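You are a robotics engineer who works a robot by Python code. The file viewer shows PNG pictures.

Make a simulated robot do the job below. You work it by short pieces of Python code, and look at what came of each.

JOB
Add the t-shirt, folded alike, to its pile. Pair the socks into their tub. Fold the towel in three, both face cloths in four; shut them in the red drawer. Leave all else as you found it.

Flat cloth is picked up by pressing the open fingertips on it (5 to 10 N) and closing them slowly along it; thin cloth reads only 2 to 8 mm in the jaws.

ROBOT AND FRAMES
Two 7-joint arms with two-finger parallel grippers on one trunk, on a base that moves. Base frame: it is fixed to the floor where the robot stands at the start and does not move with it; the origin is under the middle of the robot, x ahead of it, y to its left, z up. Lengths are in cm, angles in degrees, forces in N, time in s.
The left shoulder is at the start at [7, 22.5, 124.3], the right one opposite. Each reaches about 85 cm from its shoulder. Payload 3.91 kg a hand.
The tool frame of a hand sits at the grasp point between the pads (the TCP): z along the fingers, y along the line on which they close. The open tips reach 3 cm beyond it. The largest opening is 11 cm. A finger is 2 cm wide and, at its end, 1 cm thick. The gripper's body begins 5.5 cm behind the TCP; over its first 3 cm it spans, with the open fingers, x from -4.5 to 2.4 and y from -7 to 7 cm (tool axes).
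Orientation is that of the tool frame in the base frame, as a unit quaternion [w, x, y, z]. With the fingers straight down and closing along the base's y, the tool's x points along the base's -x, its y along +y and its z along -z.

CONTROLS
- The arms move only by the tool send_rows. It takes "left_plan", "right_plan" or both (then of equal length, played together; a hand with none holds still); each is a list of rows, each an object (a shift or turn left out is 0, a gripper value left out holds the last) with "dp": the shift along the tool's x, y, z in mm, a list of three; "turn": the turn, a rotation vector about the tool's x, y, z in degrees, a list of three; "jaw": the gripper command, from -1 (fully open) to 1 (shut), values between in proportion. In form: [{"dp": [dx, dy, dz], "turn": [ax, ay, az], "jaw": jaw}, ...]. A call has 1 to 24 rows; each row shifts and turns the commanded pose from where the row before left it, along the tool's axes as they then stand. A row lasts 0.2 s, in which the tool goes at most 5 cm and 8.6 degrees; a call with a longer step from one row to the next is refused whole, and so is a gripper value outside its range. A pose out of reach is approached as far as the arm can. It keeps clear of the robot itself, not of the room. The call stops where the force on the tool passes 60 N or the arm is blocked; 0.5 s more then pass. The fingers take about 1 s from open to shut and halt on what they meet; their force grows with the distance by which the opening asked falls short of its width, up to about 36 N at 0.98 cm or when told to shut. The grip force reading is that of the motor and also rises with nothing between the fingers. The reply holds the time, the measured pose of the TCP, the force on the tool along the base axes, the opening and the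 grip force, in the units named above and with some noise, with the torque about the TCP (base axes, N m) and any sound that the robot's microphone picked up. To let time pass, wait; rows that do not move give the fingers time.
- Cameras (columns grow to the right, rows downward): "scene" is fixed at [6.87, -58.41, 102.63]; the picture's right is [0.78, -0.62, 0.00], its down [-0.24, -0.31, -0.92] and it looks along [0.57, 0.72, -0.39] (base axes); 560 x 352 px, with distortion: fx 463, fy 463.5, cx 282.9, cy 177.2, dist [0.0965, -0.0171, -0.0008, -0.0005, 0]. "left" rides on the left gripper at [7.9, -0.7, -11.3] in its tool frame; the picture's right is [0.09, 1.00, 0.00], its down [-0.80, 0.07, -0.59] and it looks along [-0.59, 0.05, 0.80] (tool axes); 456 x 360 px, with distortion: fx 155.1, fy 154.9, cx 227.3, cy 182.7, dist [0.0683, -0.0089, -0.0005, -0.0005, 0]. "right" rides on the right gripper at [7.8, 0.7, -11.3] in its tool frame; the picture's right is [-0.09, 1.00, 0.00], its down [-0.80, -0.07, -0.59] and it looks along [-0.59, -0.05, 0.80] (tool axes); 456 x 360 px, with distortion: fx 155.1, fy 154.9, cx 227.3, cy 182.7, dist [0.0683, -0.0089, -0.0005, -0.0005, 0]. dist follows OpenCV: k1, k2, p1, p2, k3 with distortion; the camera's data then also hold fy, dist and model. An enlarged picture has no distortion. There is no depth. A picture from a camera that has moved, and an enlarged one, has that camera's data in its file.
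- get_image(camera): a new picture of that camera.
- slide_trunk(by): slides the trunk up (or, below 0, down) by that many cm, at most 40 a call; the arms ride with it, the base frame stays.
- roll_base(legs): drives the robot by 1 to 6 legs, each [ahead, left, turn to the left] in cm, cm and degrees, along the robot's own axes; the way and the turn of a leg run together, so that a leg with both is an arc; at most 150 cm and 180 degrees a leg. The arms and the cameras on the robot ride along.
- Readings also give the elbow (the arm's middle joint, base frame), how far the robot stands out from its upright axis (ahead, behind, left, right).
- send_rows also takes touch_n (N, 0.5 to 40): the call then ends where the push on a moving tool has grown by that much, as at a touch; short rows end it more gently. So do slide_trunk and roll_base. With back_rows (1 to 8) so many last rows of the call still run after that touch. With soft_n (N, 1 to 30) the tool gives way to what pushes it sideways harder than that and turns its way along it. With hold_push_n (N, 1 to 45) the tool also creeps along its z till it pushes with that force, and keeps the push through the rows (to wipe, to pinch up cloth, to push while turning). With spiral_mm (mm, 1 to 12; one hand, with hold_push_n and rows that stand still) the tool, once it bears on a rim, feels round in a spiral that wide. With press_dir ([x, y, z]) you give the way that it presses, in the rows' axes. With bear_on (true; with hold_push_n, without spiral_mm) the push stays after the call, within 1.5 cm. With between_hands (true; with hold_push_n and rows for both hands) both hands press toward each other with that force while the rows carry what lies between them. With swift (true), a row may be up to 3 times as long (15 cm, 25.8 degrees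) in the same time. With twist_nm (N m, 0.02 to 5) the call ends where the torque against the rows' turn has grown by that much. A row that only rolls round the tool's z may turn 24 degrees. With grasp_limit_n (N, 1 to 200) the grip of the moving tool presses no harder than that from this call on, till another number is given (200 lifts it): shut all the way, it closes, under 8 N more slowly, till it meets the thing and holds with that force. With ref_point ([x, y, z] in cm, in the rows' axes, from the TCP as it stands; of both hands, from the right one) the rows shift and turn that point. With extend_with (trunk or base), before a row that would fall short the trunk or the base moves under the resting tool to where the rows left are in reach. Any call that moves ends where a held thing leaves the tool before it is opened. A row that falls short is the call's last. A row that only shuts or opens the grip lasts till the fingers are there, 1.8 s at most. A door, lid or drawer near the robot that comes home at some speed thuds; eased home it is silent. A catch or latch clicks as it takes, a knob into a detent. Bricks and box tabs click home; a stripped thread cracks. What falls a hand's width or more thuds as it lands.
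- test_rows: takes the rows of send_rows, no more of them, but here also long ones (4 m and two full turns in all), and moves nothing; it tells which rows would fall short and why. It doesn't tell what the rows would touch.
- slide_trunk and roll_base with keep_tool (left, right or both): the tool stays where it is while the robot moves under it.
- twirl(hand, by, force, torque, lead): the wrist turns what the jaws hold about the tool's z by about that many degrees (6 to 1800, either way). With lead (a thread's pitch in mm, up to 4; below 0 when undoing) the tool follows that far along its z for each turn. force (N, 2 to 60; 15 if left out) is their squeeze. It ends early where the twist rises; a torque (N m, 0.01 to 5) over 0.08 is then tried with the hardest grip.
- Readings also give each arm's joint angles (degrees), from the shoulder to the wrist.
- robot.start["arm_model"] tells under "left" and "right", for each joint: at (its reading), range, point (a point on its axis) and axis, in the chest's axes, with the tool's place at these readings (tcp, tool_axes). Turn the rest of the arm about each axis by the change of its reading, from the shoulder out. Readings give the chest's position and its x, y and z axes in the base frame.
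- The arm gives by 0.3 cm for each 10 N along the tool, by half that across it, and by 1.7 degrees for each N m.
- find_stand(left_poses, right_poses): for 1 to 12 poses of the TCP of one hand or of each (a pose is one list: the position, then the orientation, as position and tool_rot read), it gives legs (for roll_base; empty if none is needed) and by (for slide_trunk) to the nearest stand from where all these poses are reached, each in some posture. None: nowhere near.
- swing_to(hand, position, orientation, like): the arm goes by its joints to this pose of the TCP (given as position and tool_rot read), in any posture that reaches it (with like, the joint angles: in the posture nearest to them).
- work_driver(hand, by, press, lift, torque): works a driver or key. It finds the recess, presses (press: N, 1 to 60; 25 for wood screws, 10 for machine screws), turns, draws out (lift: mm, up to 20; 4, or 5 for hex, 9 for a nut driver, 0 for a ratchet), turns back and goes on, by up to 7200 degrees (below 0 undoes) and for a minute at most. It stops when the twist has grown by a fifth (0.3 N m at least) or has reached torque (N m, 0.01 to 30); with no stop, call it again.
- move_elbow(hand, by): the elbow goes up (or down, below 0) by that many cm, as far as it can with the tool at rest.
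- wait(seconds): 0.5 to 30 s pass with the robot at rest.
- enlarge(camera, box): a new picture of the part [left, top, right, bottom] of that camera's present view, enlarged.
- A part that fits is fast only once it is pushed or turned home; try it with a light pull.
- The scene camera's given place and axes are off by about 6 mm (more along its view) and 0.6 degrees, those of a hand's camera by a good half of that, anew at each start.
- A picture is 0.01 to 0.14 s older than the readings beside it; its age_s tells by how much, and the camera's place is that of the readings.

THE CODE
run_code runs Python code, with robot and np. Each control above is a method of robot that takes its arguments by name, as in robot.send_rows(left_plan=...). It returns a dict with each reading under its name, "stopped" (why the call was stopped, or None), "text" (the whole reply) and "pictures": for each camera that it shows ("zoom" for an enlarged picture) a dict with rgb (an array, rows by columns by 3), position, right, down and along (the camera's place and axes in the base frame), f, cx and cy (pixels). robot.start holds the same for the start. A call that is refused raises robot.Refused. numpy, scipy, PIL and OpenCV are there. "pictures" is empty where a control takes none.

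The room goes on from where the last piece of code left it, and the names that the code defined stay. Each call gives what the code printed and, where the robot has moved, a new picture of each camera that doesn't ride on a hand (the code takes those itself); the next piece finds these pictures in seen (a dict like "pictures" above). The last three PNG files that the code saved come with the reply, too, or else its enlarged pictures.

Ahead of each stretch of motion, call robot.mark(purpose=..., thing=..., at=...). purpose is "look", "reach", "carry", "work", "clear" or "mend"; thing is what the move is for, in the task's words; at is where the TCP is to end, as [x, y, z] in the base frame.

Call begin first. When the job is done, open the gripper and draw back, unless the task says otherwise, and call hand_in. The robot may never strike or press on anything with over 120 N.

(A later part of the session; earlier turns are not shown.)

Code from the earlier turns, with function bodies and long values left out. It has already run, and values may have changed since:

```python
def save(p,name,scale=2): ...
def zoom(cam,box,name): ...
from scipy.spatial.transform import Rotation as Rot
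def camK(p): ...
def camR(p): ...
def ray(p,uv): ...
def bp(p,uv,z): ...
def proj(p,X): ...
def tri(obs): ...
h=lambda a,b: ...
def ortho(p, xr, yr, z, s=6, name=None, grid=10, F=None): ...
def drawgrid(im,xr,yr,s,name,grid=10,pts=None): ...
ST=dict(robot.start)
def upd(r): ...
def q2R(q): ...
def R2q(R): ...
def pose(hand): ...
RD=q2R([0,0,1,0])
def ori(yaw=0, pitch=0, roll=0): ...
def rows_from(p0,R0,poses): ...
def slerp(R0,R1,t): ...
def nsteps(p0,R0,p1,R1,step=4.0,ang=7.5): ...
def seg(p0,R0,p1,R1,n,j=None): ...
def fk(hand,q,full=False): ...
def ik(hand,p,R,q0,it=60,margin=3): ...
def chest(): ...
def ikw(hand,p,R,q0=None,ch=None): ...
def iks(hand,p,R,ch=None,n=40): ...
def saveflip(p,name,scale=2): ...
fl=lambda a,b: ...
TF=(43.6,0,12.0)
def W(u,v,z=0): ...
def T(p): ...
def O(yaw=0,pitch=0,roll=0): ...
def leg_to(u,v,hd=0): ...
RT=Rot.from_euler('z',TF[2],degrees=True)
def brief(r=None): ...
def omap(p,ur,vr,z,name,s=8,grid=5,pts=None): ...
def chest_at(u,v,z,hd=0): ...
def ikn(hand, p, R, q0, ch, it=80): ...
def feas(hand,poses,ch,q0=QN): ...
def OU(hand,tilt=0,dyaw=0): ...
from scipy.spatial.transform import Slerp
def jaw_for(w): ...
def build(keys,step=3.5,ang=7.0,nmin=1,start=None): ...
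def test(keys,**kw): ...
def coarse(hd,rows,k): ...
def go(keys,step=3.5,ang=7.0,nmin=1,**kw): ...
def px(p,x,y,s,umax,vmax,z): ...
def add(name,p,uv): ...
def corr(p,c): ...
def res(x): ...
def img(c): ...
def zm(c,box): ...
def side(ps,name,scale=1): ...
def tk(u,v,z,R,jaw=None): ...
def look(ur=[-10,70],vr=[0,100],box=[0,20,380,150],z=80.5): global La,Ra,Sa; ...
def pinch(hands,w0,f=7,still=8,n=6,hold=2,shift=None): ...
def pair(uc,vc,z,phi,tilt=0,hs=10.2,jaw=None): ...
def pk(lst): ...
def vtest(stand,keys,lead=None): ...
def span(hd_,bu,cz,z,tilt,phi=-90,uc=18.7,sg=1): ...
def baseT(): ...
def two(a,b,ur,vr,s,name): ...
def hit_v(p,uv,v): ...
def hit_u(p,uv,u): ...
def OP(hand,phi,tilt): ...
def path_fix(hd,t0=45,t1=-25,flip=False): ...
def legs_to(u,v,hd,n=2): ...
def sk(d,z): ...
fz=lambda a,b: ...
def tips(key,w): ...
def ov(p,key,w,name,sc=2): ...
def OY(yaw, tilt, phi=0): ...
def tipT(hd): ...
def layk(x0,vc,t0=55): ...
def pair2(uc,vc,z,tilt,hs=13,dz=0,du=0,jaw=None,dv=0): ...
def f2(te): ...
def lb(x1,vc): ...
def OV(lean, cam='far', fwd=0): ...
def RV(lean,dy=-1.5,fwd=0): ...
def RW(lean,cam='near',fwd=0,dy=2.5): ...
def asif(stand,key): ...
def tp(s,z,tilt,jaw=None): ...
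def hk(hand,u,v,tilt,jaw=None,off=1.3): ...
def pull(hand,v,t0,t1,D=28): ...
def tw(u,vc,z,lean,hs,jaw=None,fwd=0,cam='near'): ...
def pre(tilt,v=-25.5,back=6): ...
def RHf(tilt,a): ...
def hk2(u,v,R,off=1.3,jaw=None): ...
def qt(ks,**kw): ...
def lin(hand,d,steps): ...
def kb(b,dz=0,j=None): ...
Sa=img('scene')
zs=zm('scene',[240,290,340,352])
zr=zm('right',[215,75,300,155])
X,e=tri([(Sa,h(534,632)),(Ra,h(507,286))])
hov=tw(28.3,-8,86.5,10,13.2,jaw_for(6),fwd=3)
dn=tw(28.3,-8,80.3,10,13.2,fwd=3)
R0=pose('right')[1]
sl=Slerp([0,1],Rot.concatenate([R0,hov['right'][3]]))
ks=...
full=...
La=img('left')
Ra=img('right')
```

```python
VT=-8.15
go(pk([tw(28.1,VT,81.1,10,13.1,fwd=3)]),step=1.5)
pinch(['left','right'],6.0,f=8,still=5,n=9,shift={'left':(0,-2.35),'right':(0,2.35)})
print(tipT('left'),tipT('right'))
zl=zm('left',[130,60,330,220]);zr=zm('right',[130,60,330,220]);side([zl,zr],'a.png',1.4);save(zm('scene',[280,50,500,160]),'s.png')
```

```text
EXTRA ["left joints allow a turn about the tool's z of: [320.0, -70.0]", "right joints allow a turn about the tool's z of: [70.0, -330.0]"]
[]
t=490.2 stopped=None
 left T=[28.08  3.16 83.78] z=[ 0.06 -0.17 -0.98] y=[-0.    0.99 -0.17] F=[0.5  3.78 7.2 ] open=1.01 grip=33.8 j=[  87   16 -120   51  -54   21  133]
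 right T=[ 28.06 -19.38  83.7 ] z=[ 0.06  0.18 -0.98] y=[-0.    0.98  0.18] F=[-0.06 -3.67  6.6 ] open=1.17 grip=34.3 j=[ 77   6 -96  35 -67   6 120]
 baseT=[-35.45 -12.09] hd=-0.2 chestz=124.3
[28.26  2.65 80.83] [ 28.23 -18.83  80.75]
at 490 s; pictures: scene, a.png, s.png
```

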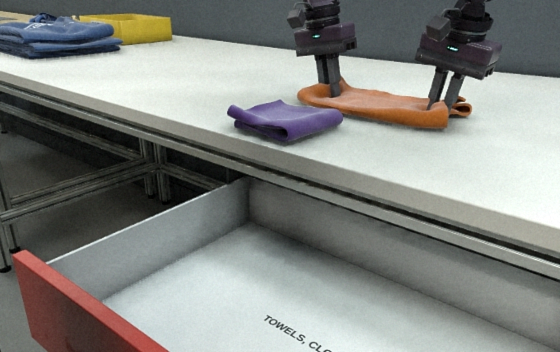

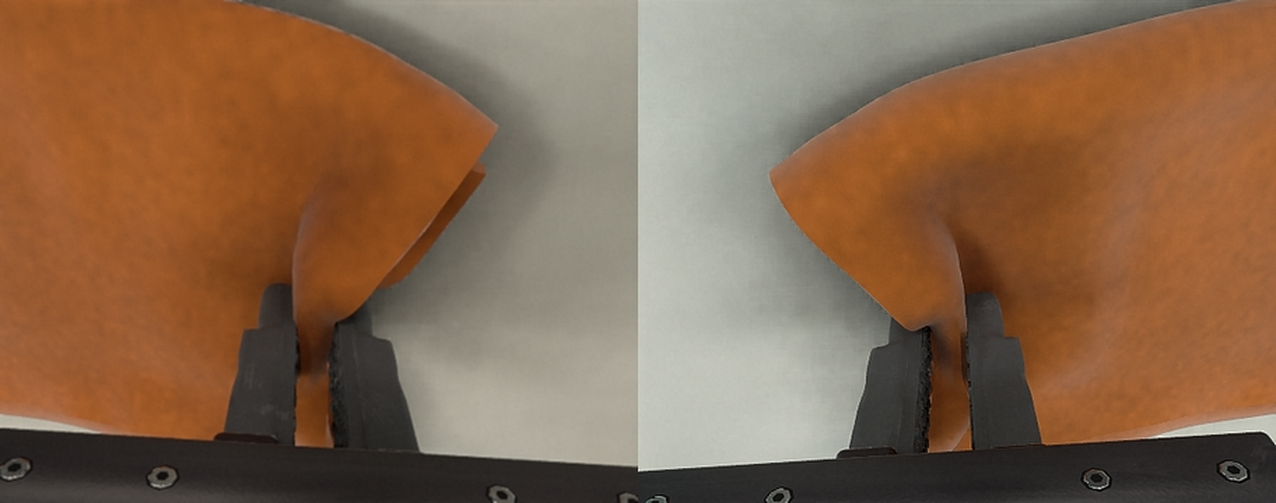

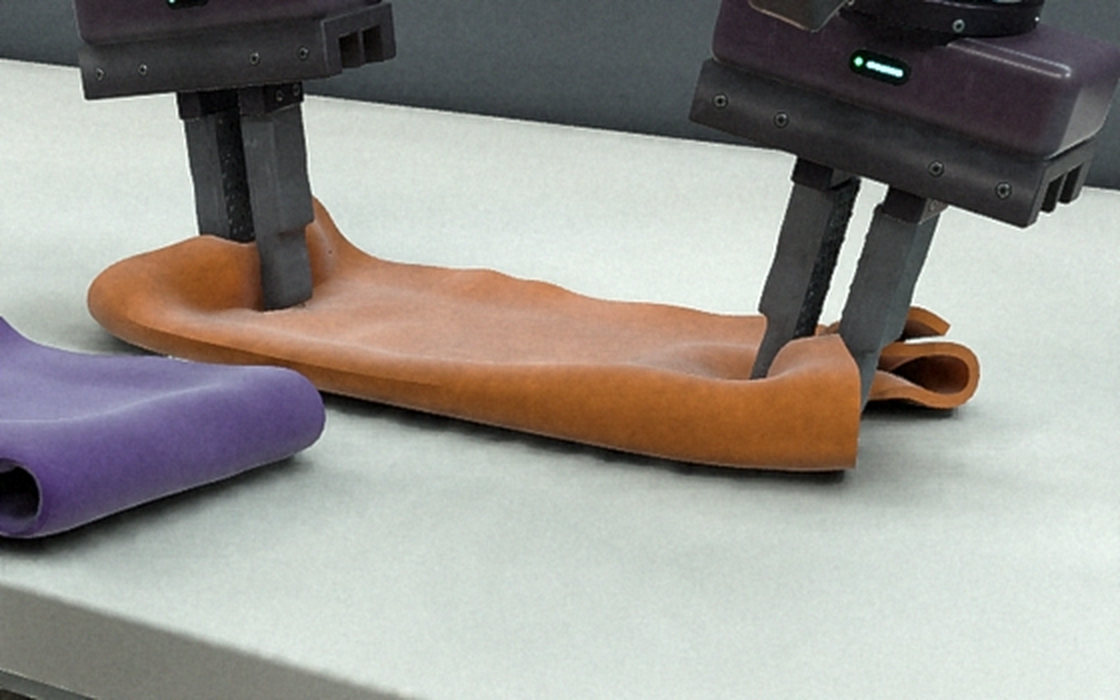

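```python
robot.mark(purpose='carry',thing='folded towel into the red drawer',at=list(W(*tw(-7.5,-17,63,12,10.7,fwd=10)['right'][:3])))
r=go(pk([tw(28.2,-8.1,84,11,10.7,fwd=3),tw(26,-8.5,89.5,14,10.7,fwd=4)]),step=1.8);brief()
zl=img('left');zr=img('right');side([zl,zr],'a.png',1.4);save(zm('scene',[270,0,510,150]),'s.png')
```

```text
EXTRA ["left joints allow a turn about the tool's z of: [330.0, -40.0]", "right joints allow a turn about the tool's z of: [50.0, -340.0]"]
t=492.2 stopped=None
 left T=[25.74  2.8  92.06] z=[ 0.07 -0.24 -0.97] y=[ 0.    0.97 -0.24] F=[ 0.45 -0.3   0.5 ] open=0.97 grip=32.7 j=[  96   28 -114   70  -58   19  137]
 right T=[ 25.76 -19.75  92.11] z=[ 0.07  0.23 -0.97] y=[0.   0.97 0.23] F=[-1.84  0.49 -1.2 ] open=1.03 grip=29.6 j=[ 83  20 -90  62 -73   3 131]
 baseT=[-35.45 -12.09] hd=-0.2 chestz=124.2
at 493 s; pictures: scene, a.png, s.png
```

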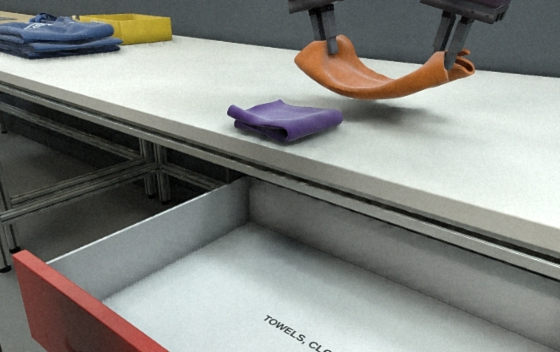

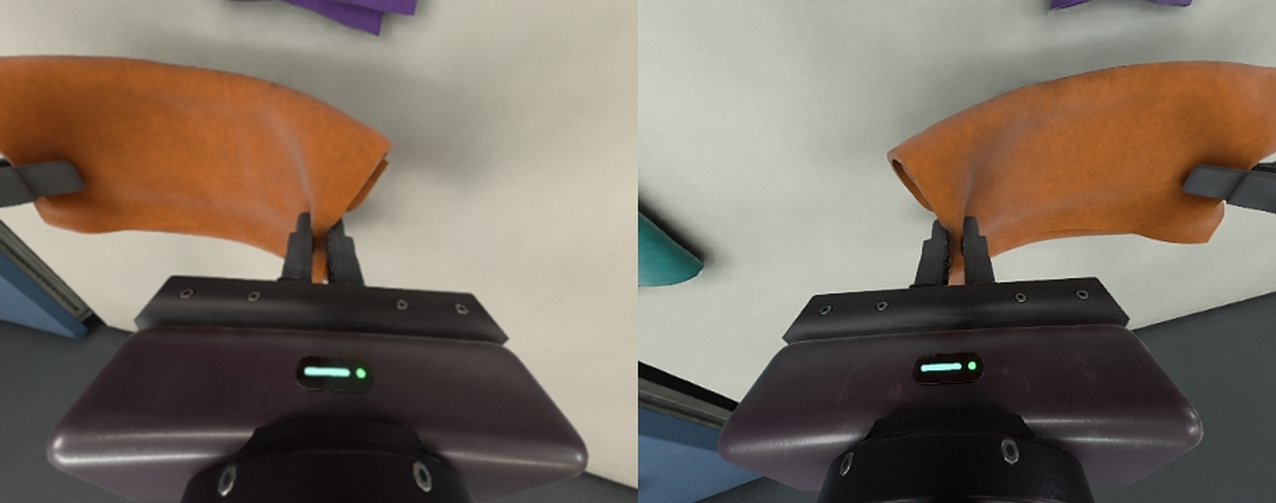

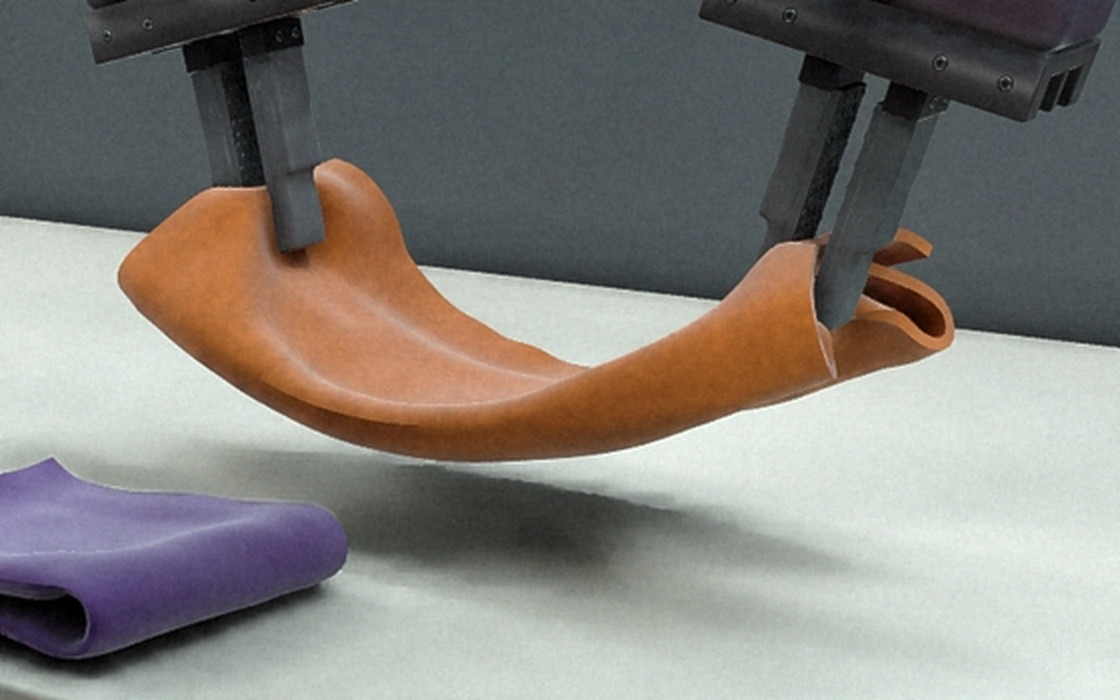

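```python
VD=-17.5
ks=pk([tw(20,-12.5,93,14,11.1,fwd=5),tw(6,VD,92,14,11.1,fwd=7),tw(-4,VD,89.2,14,11.1,fwd=7),tw(-10,VD,86.3,14,11.1,fwd=6),tw(-10.7,VD,80,13,11.1,fwd=7),tw(-9.2,VD,73,12,11.1,fwd=10),tw(-7.8,VD,68.5,12,11.1,fwd=10),tw(-7.8,VD,63.4,11,11.2,fwd=8)])
t=qt(ks,step=2.8,ang=6);print(t)
if t=='ok':
    r=go(ks,step=2.8,ang=6);brief();print(tipT('left'),tipT('right'))
zl=img('left');zr=img('right');side([zl,zr],'a.png',1.4);save(img('scene'),'s.png')
```

```text
left hand would fall short: row 12, 13, 14 (row 12: joint 5, 7 at its end (1 is at the shoulder); short by 2.9 cm and 0.0 degrees
right hand would fall short: row 14 (row 14: joint 4, 5 at its end (1 is at the shoulder); short by 1.1 cm and 0.0 degrees
at 493 s; pictures: scene, a.png, s.png
```

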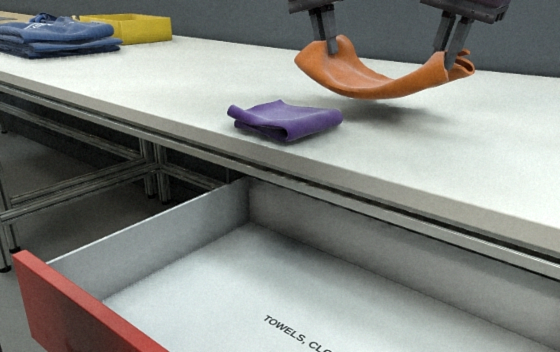

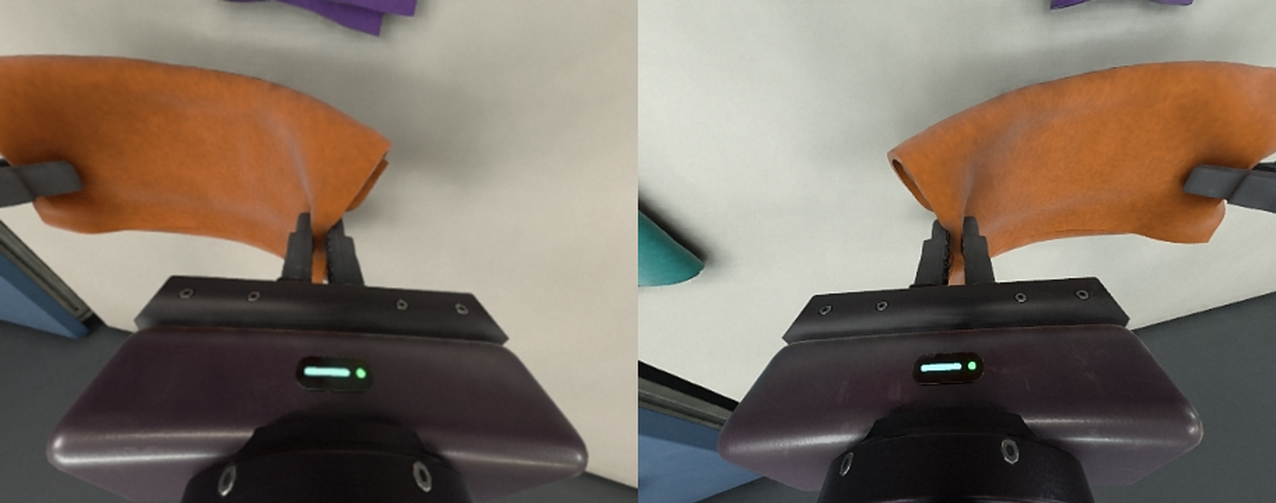

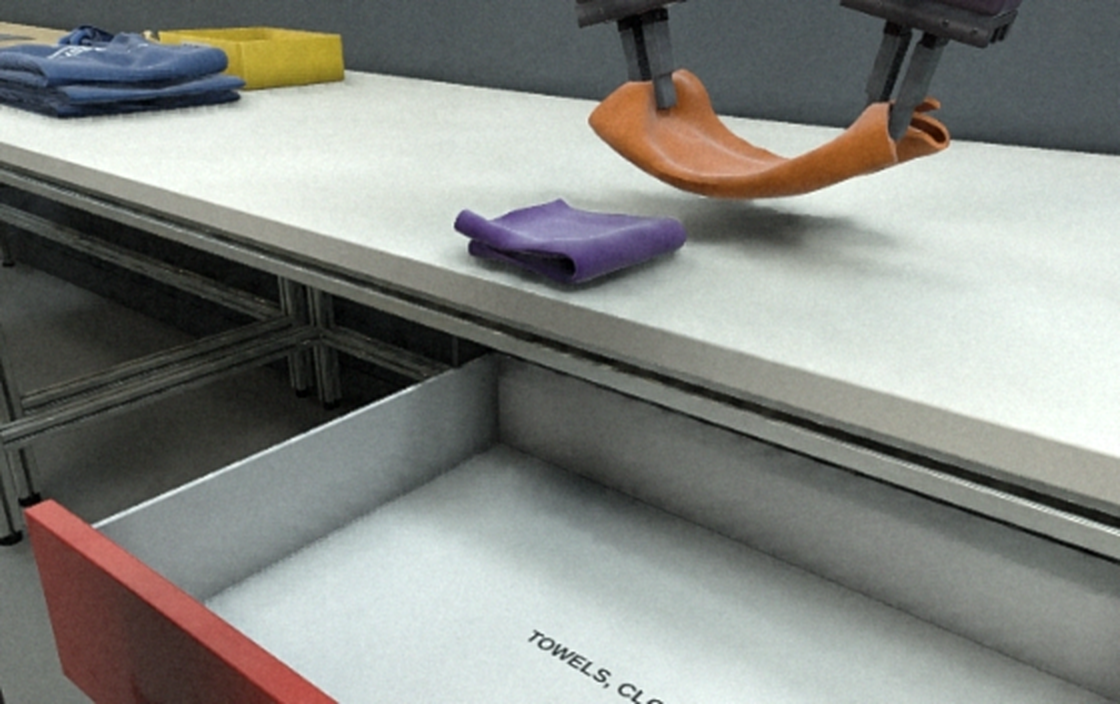

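```python
def tpath(VD,vm,ln): return pk([tw(19,-12.5,93,14,11.1,fwd=5),tw(6,vm,92,ln,11.1,fwd=7),tw(-4,vm,89.2,ln,11.1,fwd=7),tw(-10,vm,86.3,ln,11.1,fwd=6),tw(-10.7,(vm+VD)/2,80,13,11.1,fwd=7),tw(-9.2,VD,73,12,11.1,fwd=10),tw(-7.8,VD,68.5,12,11.1,fwd=10),tw(-7.8,VD,63.4,11,11.2,fwd=8)])
for cz in(127,129): print(cz,vtest((-35.45,-12.09,-0.2,cz),tpath(VD,-15.5,15)))
r=upd(robot.slide_trunk(by=4));print(r['stopped'],tipT('left'))
for vm,ln in((-17.5,14),(-15.5,15),(-14,17)):
    ks=tpath(VD,vm,ln);t=qt(ks,step=2.8,ang=6);print(t)
    if t=='ok':
        r=go(ks,step=2.8,ang=6);brief();print(tipT('left'),tipT('right'));break
zl=img('left');zr=img('right');side([zl,zr],'a.png',1.4);save(img('scene'),'s.png')
```

```text
127 ok
129 ok
None [25.95  2.06 93.05]
ok
EXTRA ["left joints allow a turn about the tool's z of: [330.0, -160.0]", "right joints allow a turn about the tool's z of: [160.0, -310.0]"]
t=499.7 stopped=None
 left T=[-8.15 -5.87 66.41] z=[ 0.14 -0.19 -0.97] y=[-0.    0.98 -0.19] F=[ 0.68 -0.66  2.4 ] open=0.97 grip=32.9 j=[  41   32 -110   93  -22  -39  128]
 right T=[ -8.13 -29.27  66.42] z=[ 0.14  0.2  -0.97] y=[-0.    0.98  0.2 ] F=[-2.4   1.23  1.2 ] open=1.03 grip=29.7 j=[  39   50 -108   97  -16  -30  114]
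 baseT=[-35.45 -12.09] hd=-0.2 chestz=128.2
[-7.73 -6.45 63.5 ] [ -7.72 -28.67  63.51]
at 500 s; pictures: scene, a.png, s.png
```

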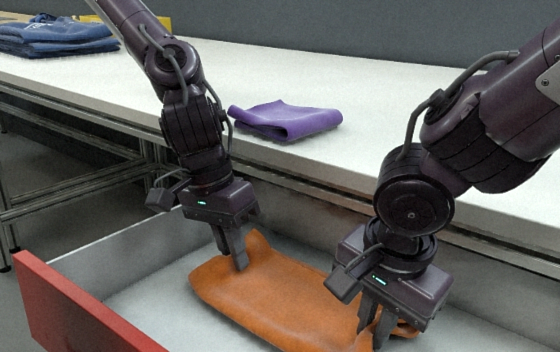

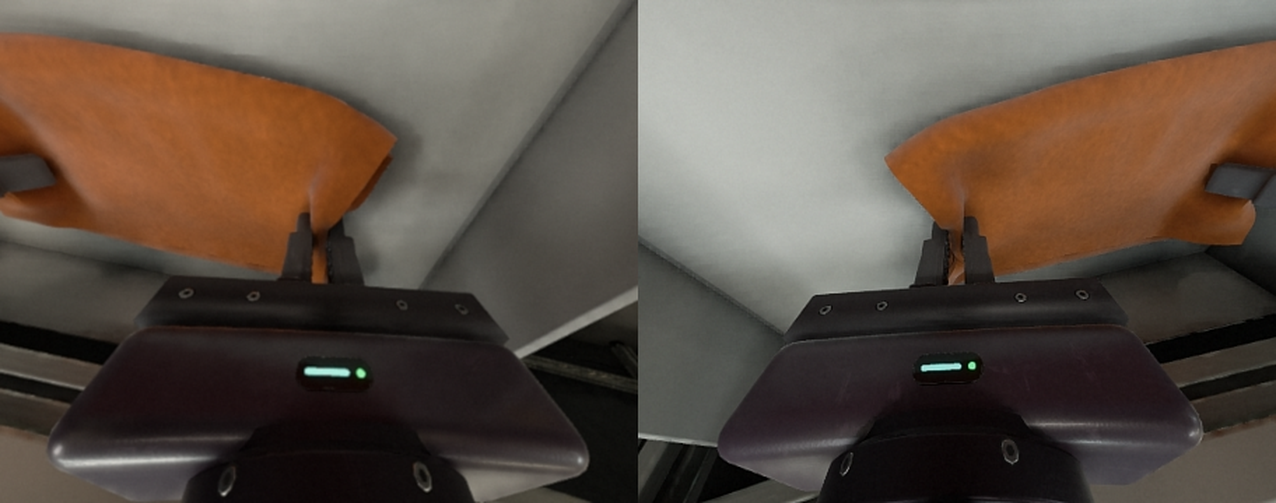

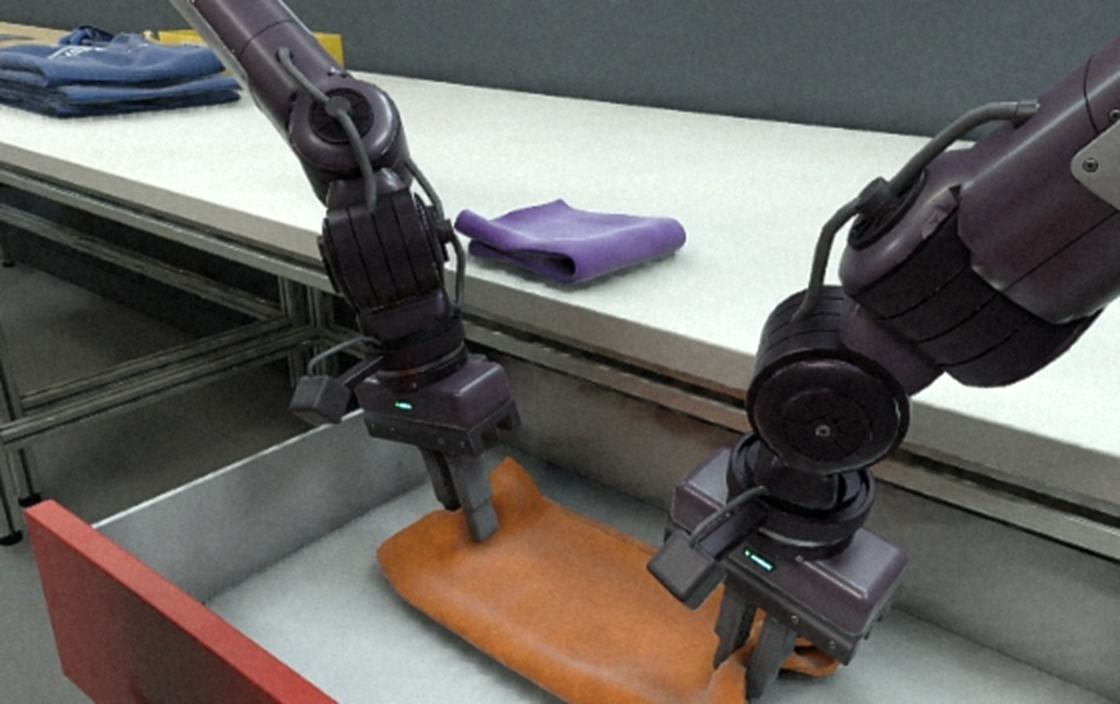

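```python
robot.mark(purpose='clear',thing='towel in the drawer',at=list(W(*tw(-10,VD,76,5,13.5,fwd=6)['right'][:3])))
go(pk([tw(-7.8,VD,64.0,8,12.1,jaw_for(3),fwd=8),tw(-7.8,VD,64.6,4,13.0,jaw_for(5),fwd=8)]),nmin=5)
go(pk([tw(-7.8,VD,68,4,13.5,fwd=8),tw(-10,VD,76,5,14,fwd=6)]),step=2.2);brief()
La=img('left');Ra=img('right');side([La,Ra],'a.png',1.4);save(zm('scene',[130,180,450,352]),'s.png')
two(ortho(La,[-32,8],[-42,8],62.5,12,F=TF),ortho(Ra,[-32,8],[-42,8],62.5,12,F=TF),[-32,8],[-42,8],12,'b.png')
```

```text
EXTRA ["left joints allow a turn about the tool's z of: [340.0, -180.0]", "right joints allow a turn about the tool's z of: [180.0, -310.0]"]
EXTRA ["left joints allow a turn about the tool's z of: [350.0, -210.0]", "right joints allow a turn about the tool's z of: [50.0, -310.0]"]
t=503.7 stopped=None
 left T=[-10.26  -3.14  78.97] z=[ 0.11 -0.09 -0.99] y=[-0.    1.   -0.09] F=[ 1.02 -0.01  0.4 ] open=5.04 grip=0.0 j=[ 45  41 -97 118 -58 -51 152]
 right T=[-10.32 -31.63  78.99] z=[ 0.1   0.08 -0.99] y=[0.   1.   0.08] F=[-1.89 -0.72  0.9 ] open=5.06 grip=0.1 j=[  48   65 -103  124  -41  -42  129]
 baseT=[-35.45 -12.09] hd=-0.2 chestz=128.3
at 504 s; pictures: scene, a.png, s.png, b.png
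```

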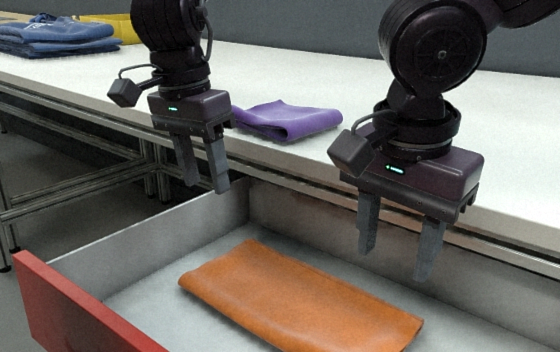

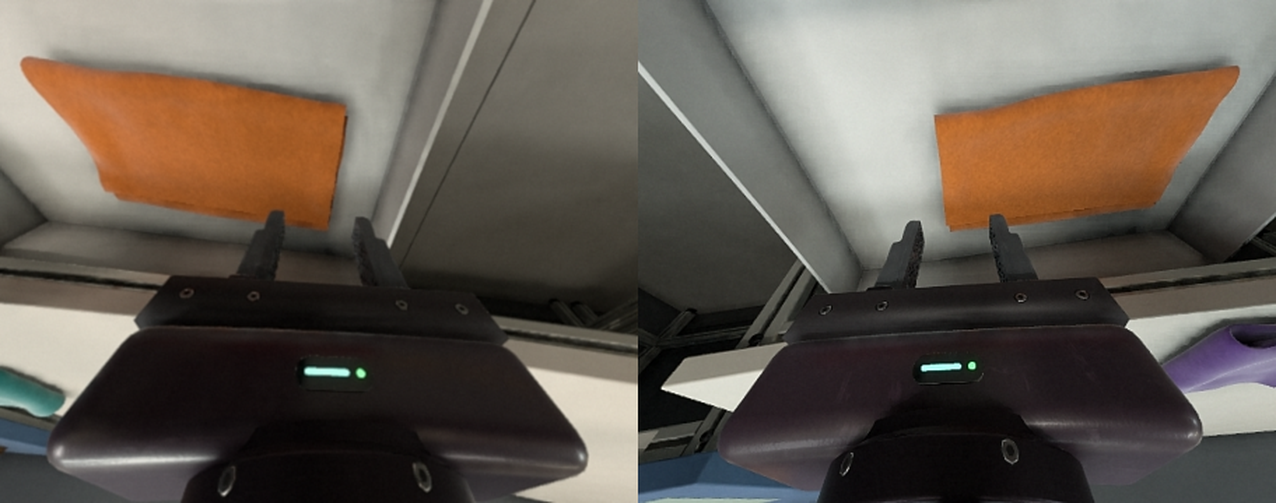

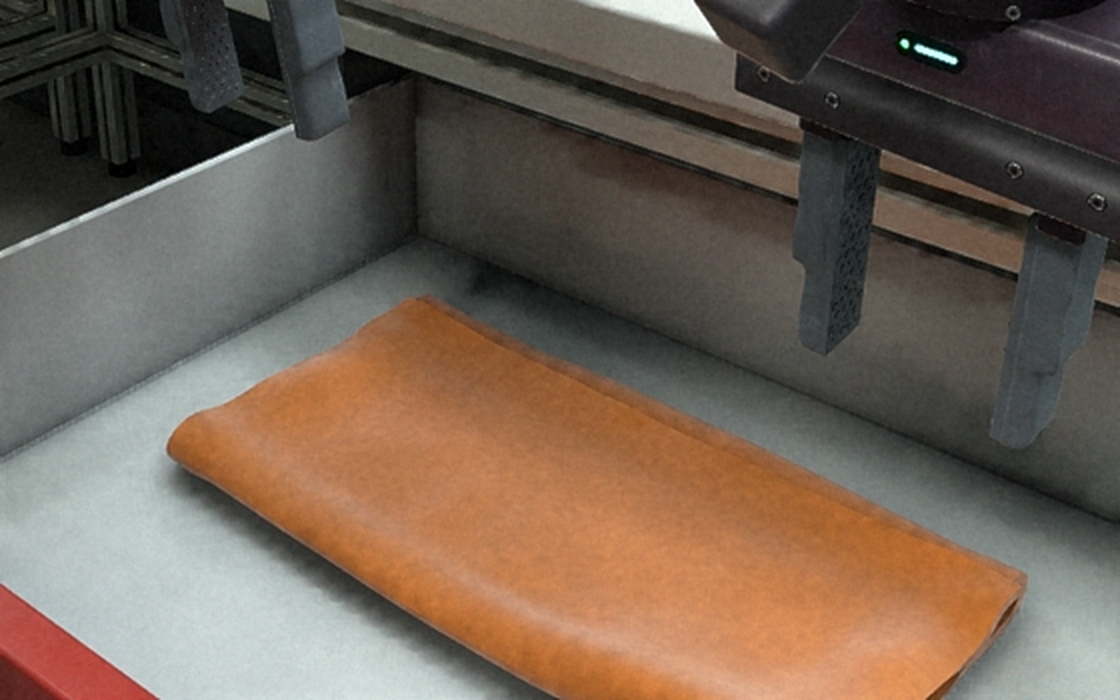

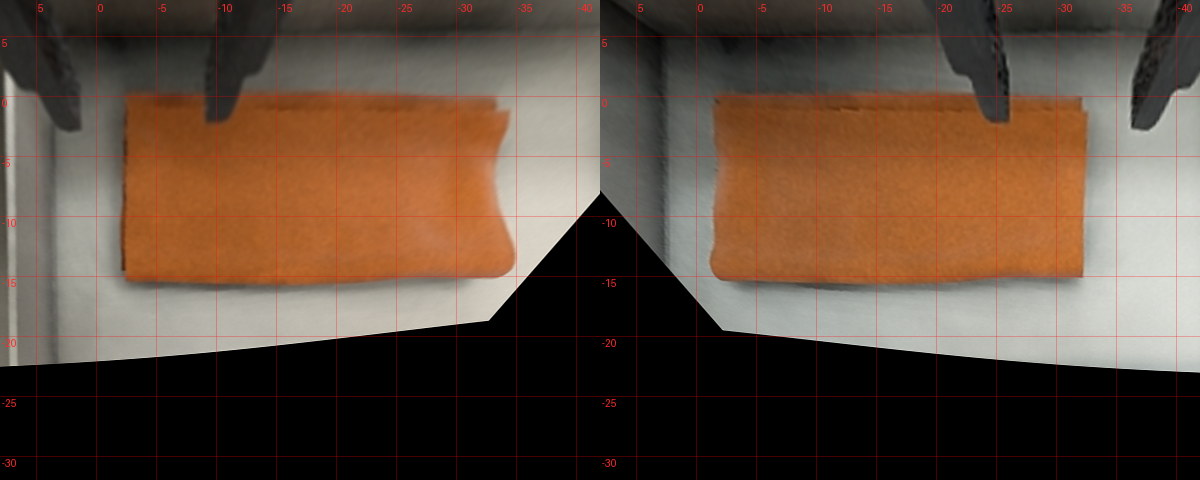

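```python
def RY(yaw,lean=0,fwd=0): return RT*Rot.from_euler('x',lean,degrees=True)*Rot.from_euler('y',-fwd,degrees=True)*Rot.from_euler('z',yaw,degrees=True)*RD
Rt=RW(-11,dy=6)
lp=tk(-6,14,88,OV(-5,'near',8))
go1={'right':[tk(-8,-36,85,OV(0,'near',6)),tk(8,-41,89,RW(-6,dy=4)),tk(24,-44.3,87,Rt,jaw_for(6))],'left':[tk(-10,4,83,OV(-5,'near',6)),tk(-8,10,87,OV(-5,'near',8)),lp]}
print(qt(go1,step=3,ang=8))
for vs in(-15,-31):
    ks={'right':go1['right']+[tk(24,-44.3,80.3,Rt),tk(24,-46.5,94,Rt),tk(8,-42,94,RY(70,0,8)),tk(-10,-36,90,RY(130,8,5)),tk(-22.8,vs+5,80,RY(180,20)),tk(-22.8,vs+6,72,RY(180,35)),tk(-22.8,vs,64,RY(180,48))],'left':go1['left']+[lp]*7}
    print(vs,qt(ks,step=4.5,ang=8.4))
```

```text
ok
-15 right hand would fall short: row 13, 14, 15 (row 13: joint 4 at its end (1 is at the shoulder); short by 1.8 cm and 5.0 degrees
-31 right hand would fall short: row 13, 14, 15 (row 13: joint 4 at its end (1 is at the shoulder); short by 1.9 cm and 6.0 degrees
at 504 s; pictures: scene
```

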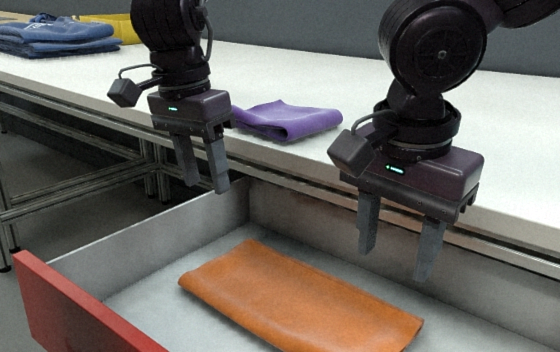

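```python
def cp(vs,ln): return [tk(8,-42,94,RY(70,0,8)),tk(-9,-37,91,RY(130,8,5)),tk(-22.8,vs+4,80,RY(180,20)),tk(-22.8,vs+6,72,RY(180,35)),tk(-22.8,vs,64,RY(180,ln))]
for cz in(132,135):
    print(cz,vtest((-35.45,-12.09,-0.2,cz),{'right':cp(-31,45)}))
robot.mark(purpose='reach',thing='spine of the folded teal face cloth',at=list(W(*tk(24,-44.3,80.5,Rt)[:3])))
go(go1,step=3,ang=8);brief()
Ra=img('right');save(zm('right',[90,50,330,230]),'r.png');omap(Ra,[12,36],[-62,-32],82,'b.png',s=20)
```

```text
132 ok
135 ok
EXTRA ["left joints allow a turn about the tool's z of: [300.0, -30.0]", "right joints allow a turn about the tool's z of: [70.0, -300.0]"]
t=507.8 stopped=None
 left T=[-6.38 14.1  90.96] z=[ 0.13 -0.08 -0.99] y=[ 0.    1.   -0.08] F=[ 1.25 -0.37  0.3 ] open=5.04 grip=0.1 j=[ 55  85 -84 138 -62 -26 136]
 right T=[ 23.95 -43.77  89.83] z=[ 0.02 -0.19 -0.98] y=[-0.1   0.98 -0.19] F=[-1.49 -1.22 -0.6 ] open=5.94 grip=0.1 j=[  86   32 -110   59  -73   -1  112]
 baseT=[-35.45 -12.09] hd=-0.2 chestz=128.1
at 508 s; pictures: scene, r.png, b.png
```

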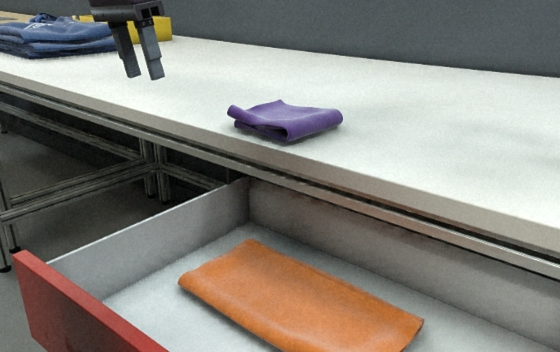

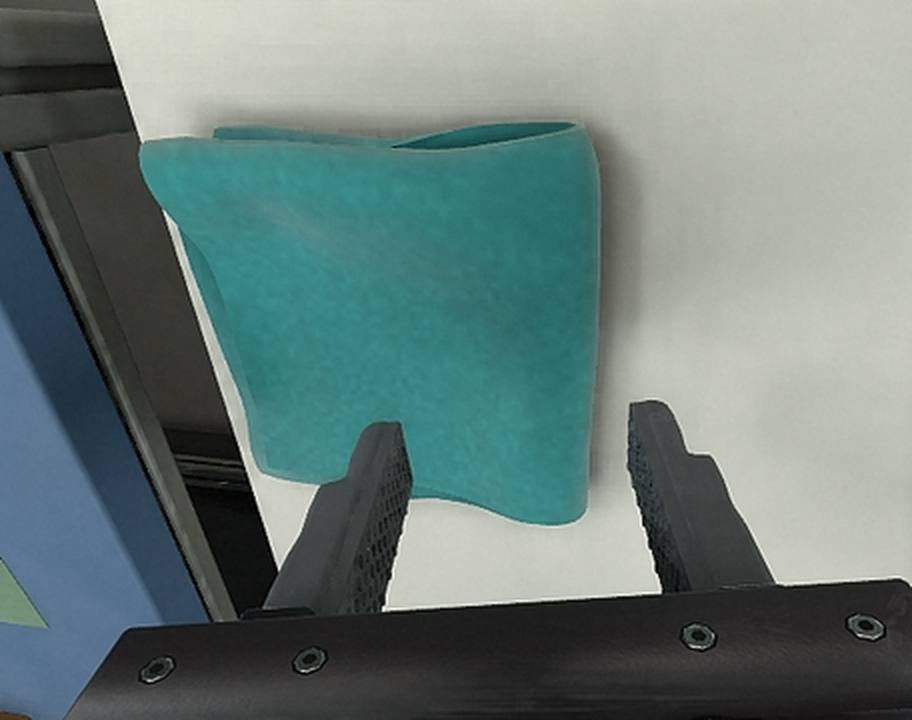

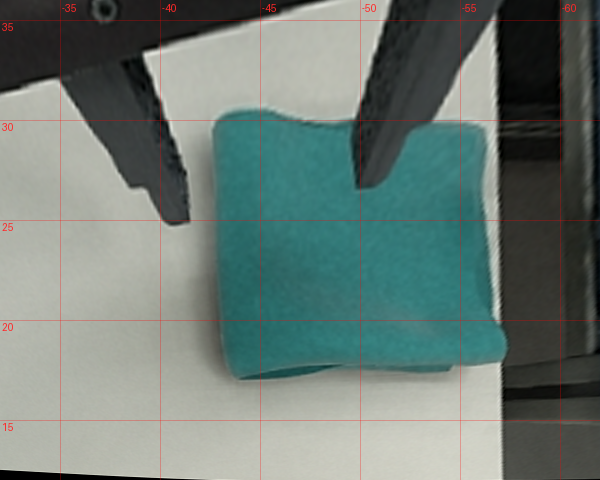

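```python
Rt=RW(-11,dy=3)
ks={'right':[tk(23.9,-44.55,84,Rt,jaw_for(5.2)),tk(23.9,-44.55,81.2,Rt)]}
t=qt({'right':ks['right']+[tk(23.9,-44.55,80.3,Rt),tk(24,-46.6,80.3,Rt)]},step=1.5);print(t)
if t=='ok':
    go(ks,step=1.4)
    r=upd(robot.send_rows(right_plan=[{'dp':[0,0,0]}]*4,hold_push_n=8));print(tipT('right'))
    save(zm('right',[110,50,330,220]),'q.png')
    pinch(['right'],5.2,f=8,still=1,n=8,shift={'right':(0.1,-2.05)});print(tipT('right'))
save(zm('right',[110,50,330,220]),'r.png')
```

```text
ok
EXTRA ["right joints allow a turn about the tool's z of: [70.0, -300.0]"]
[ 23.88 -44.66  80.74]
[]
t=513.5 stopped=None
 left T=[-6.42 14.23 90.97] z=[ 0.13 -0.08 -0.99] y=[ 0.    1.   -0.08] F=[ 0.78 -0.68  0.4 ] open=5.04 grip=0.1 j=[ 54  84 -84 138 -62 -27 136]
 right T=[ 24.01 -45.89  84.14] z=[ 0.01 -0.19 -0.98] y=[-0.05  0.98 -0.19] F=[0.94 2.97 8.1 ] open=1.03 grip=34.1 j=[  79   28 -112   48  -66    0  110]
 baseT=[-35.45 -12.09] hd=-0.2 chestz=128.4
[ 24.05 -46.45  81.19]
at 514 s; pictures: scene, q.png, r.png
```

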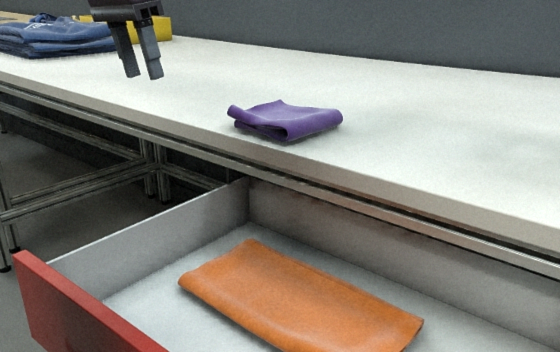

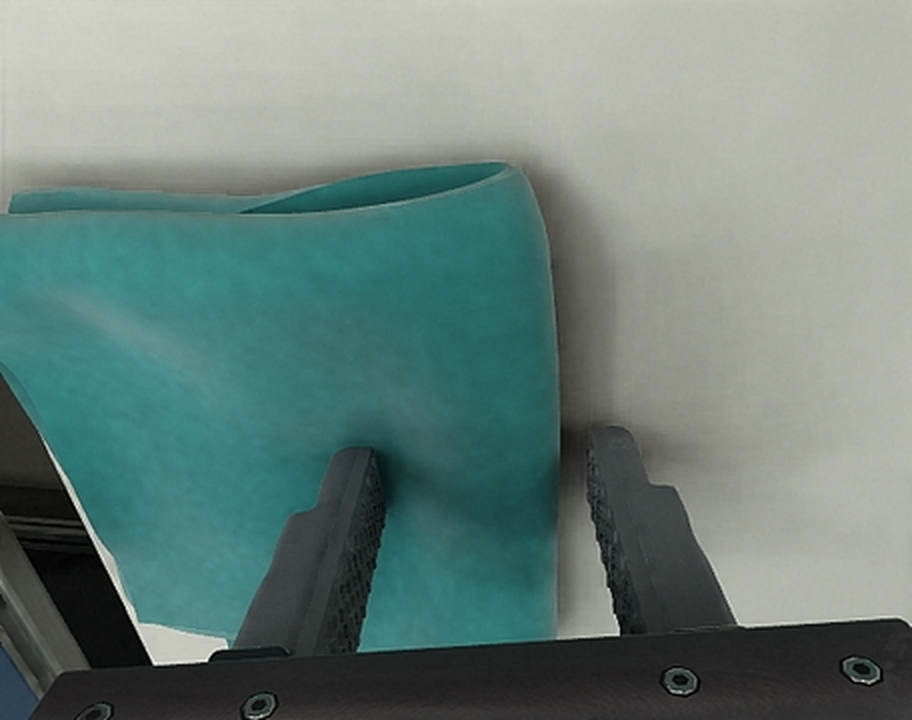

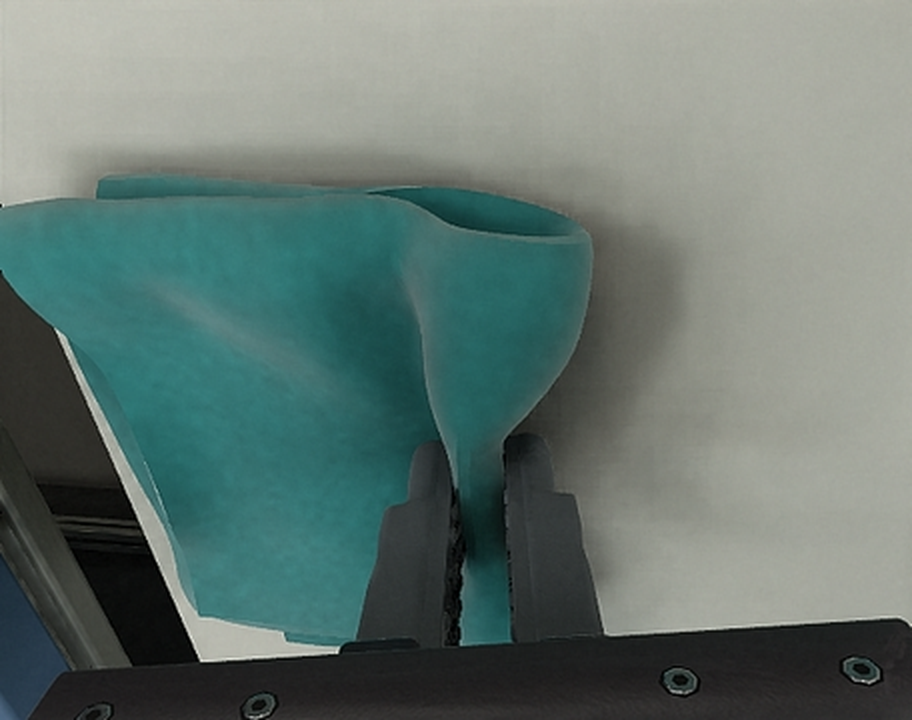

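```python
robot.mark(purpose='carry',thing='folded teal face cloth into the red drawer',at=list(W(*tk(-22.8,-15,64,RY(180,45))[:3])))
r=upd(robot.slide_trunk(by=5));print(r['stopped'],tipT('right'),ST['right_opening'])
save(zm('right',[110,50,330,220]),'q.png')
ks={'right':[tk(23.5,-47,92,RW(-8,dy=8)),tk(18,-43,94.5,RY(35,-3,5)),tk(8,-35,94,RY(90,0,8))]}
t=qt(ks,step=2.6,ang=7);print(t)
if t=='ok' and not r['stopped']: go(ks,step=2.6,ang=7);brief()
save(zm('right',[110,50,350,230]),'r.png');save(zm('scene',[400,10,560,140]),'s.png')
```

```text
None [ 24.01 -46.71  85.7 ] 0.99
ok
EXTRA ["right joints allow a turn about the tool's z of: [120.0, -230.0]"]
t=518.1 stopped=None
 left T=[-6.37 14.14 95.96] z=[ 0.13 -0.08 -0.99] y=[ 0.    1.   -0.08] F=[ 1.7  -0.16  2.4 ] open=5.04 grip=0.1 j=[ 55  84 -85 138 -62 -26 136]
 right T=[  7.56 -34.87  97.02] z=[ 0.14  0.   -0.99] y=[-0.99  0.   -0.14] F=[ 1.68 -0.77 -0.8 ] open=0.92 grip=29.9 j=[  95   55 -117  115  -64  -13   57]
 baseT=[-35.45 -12.09] hd=-0.2 chestz=133.3
at 519 s; pictures: scene, q.png, r.png, s.png
```

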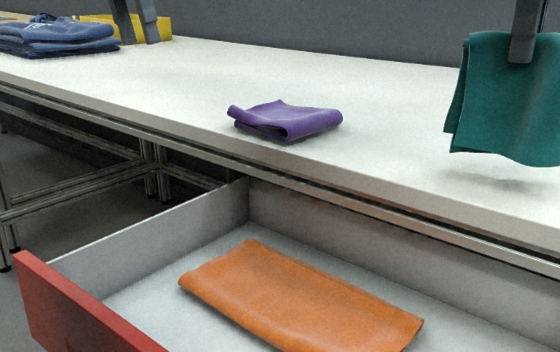

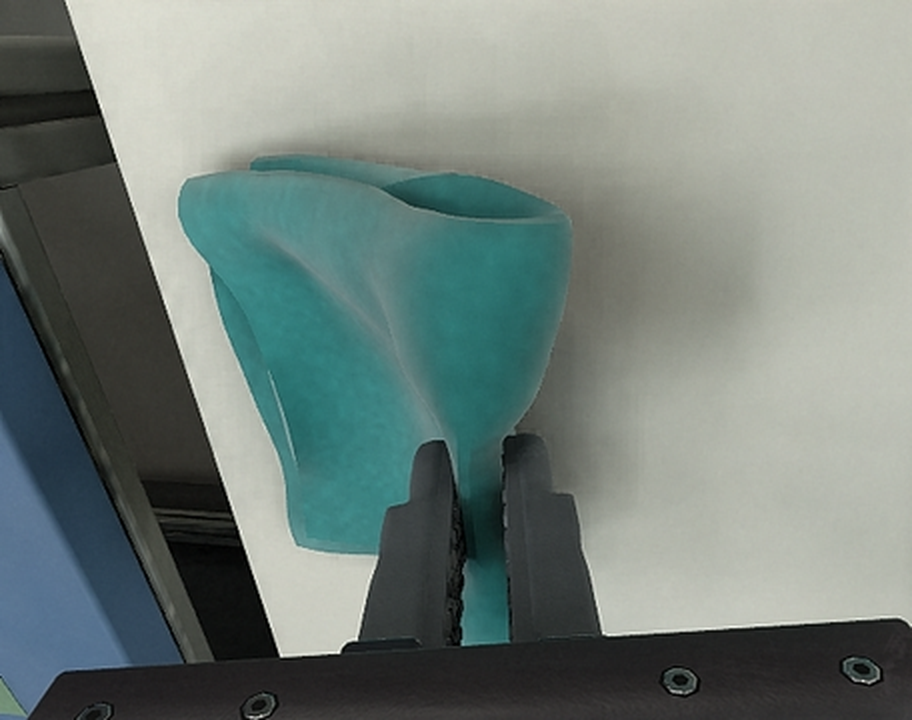

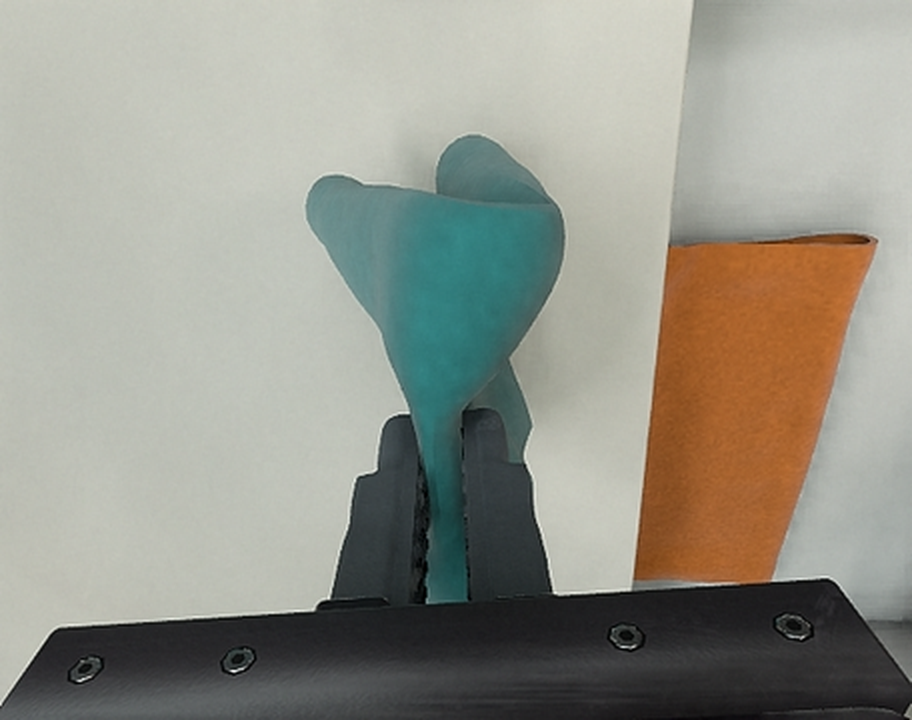

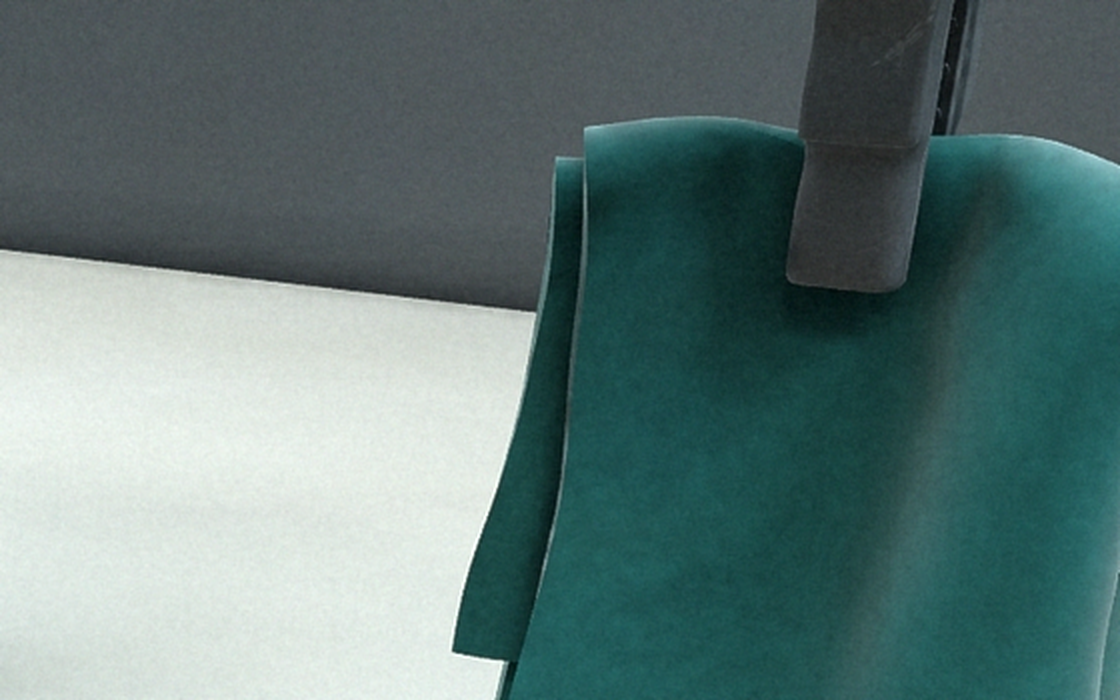

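```python
zs=zm('scene',[340,20,560,180]);save(zs,'s.png')
print(tipT('right'))
La=img('left');save(La,'l.png')
```

```text
[  7.98 -34.87  94.05]
at 519 s; pictures: s.png, l.png
```

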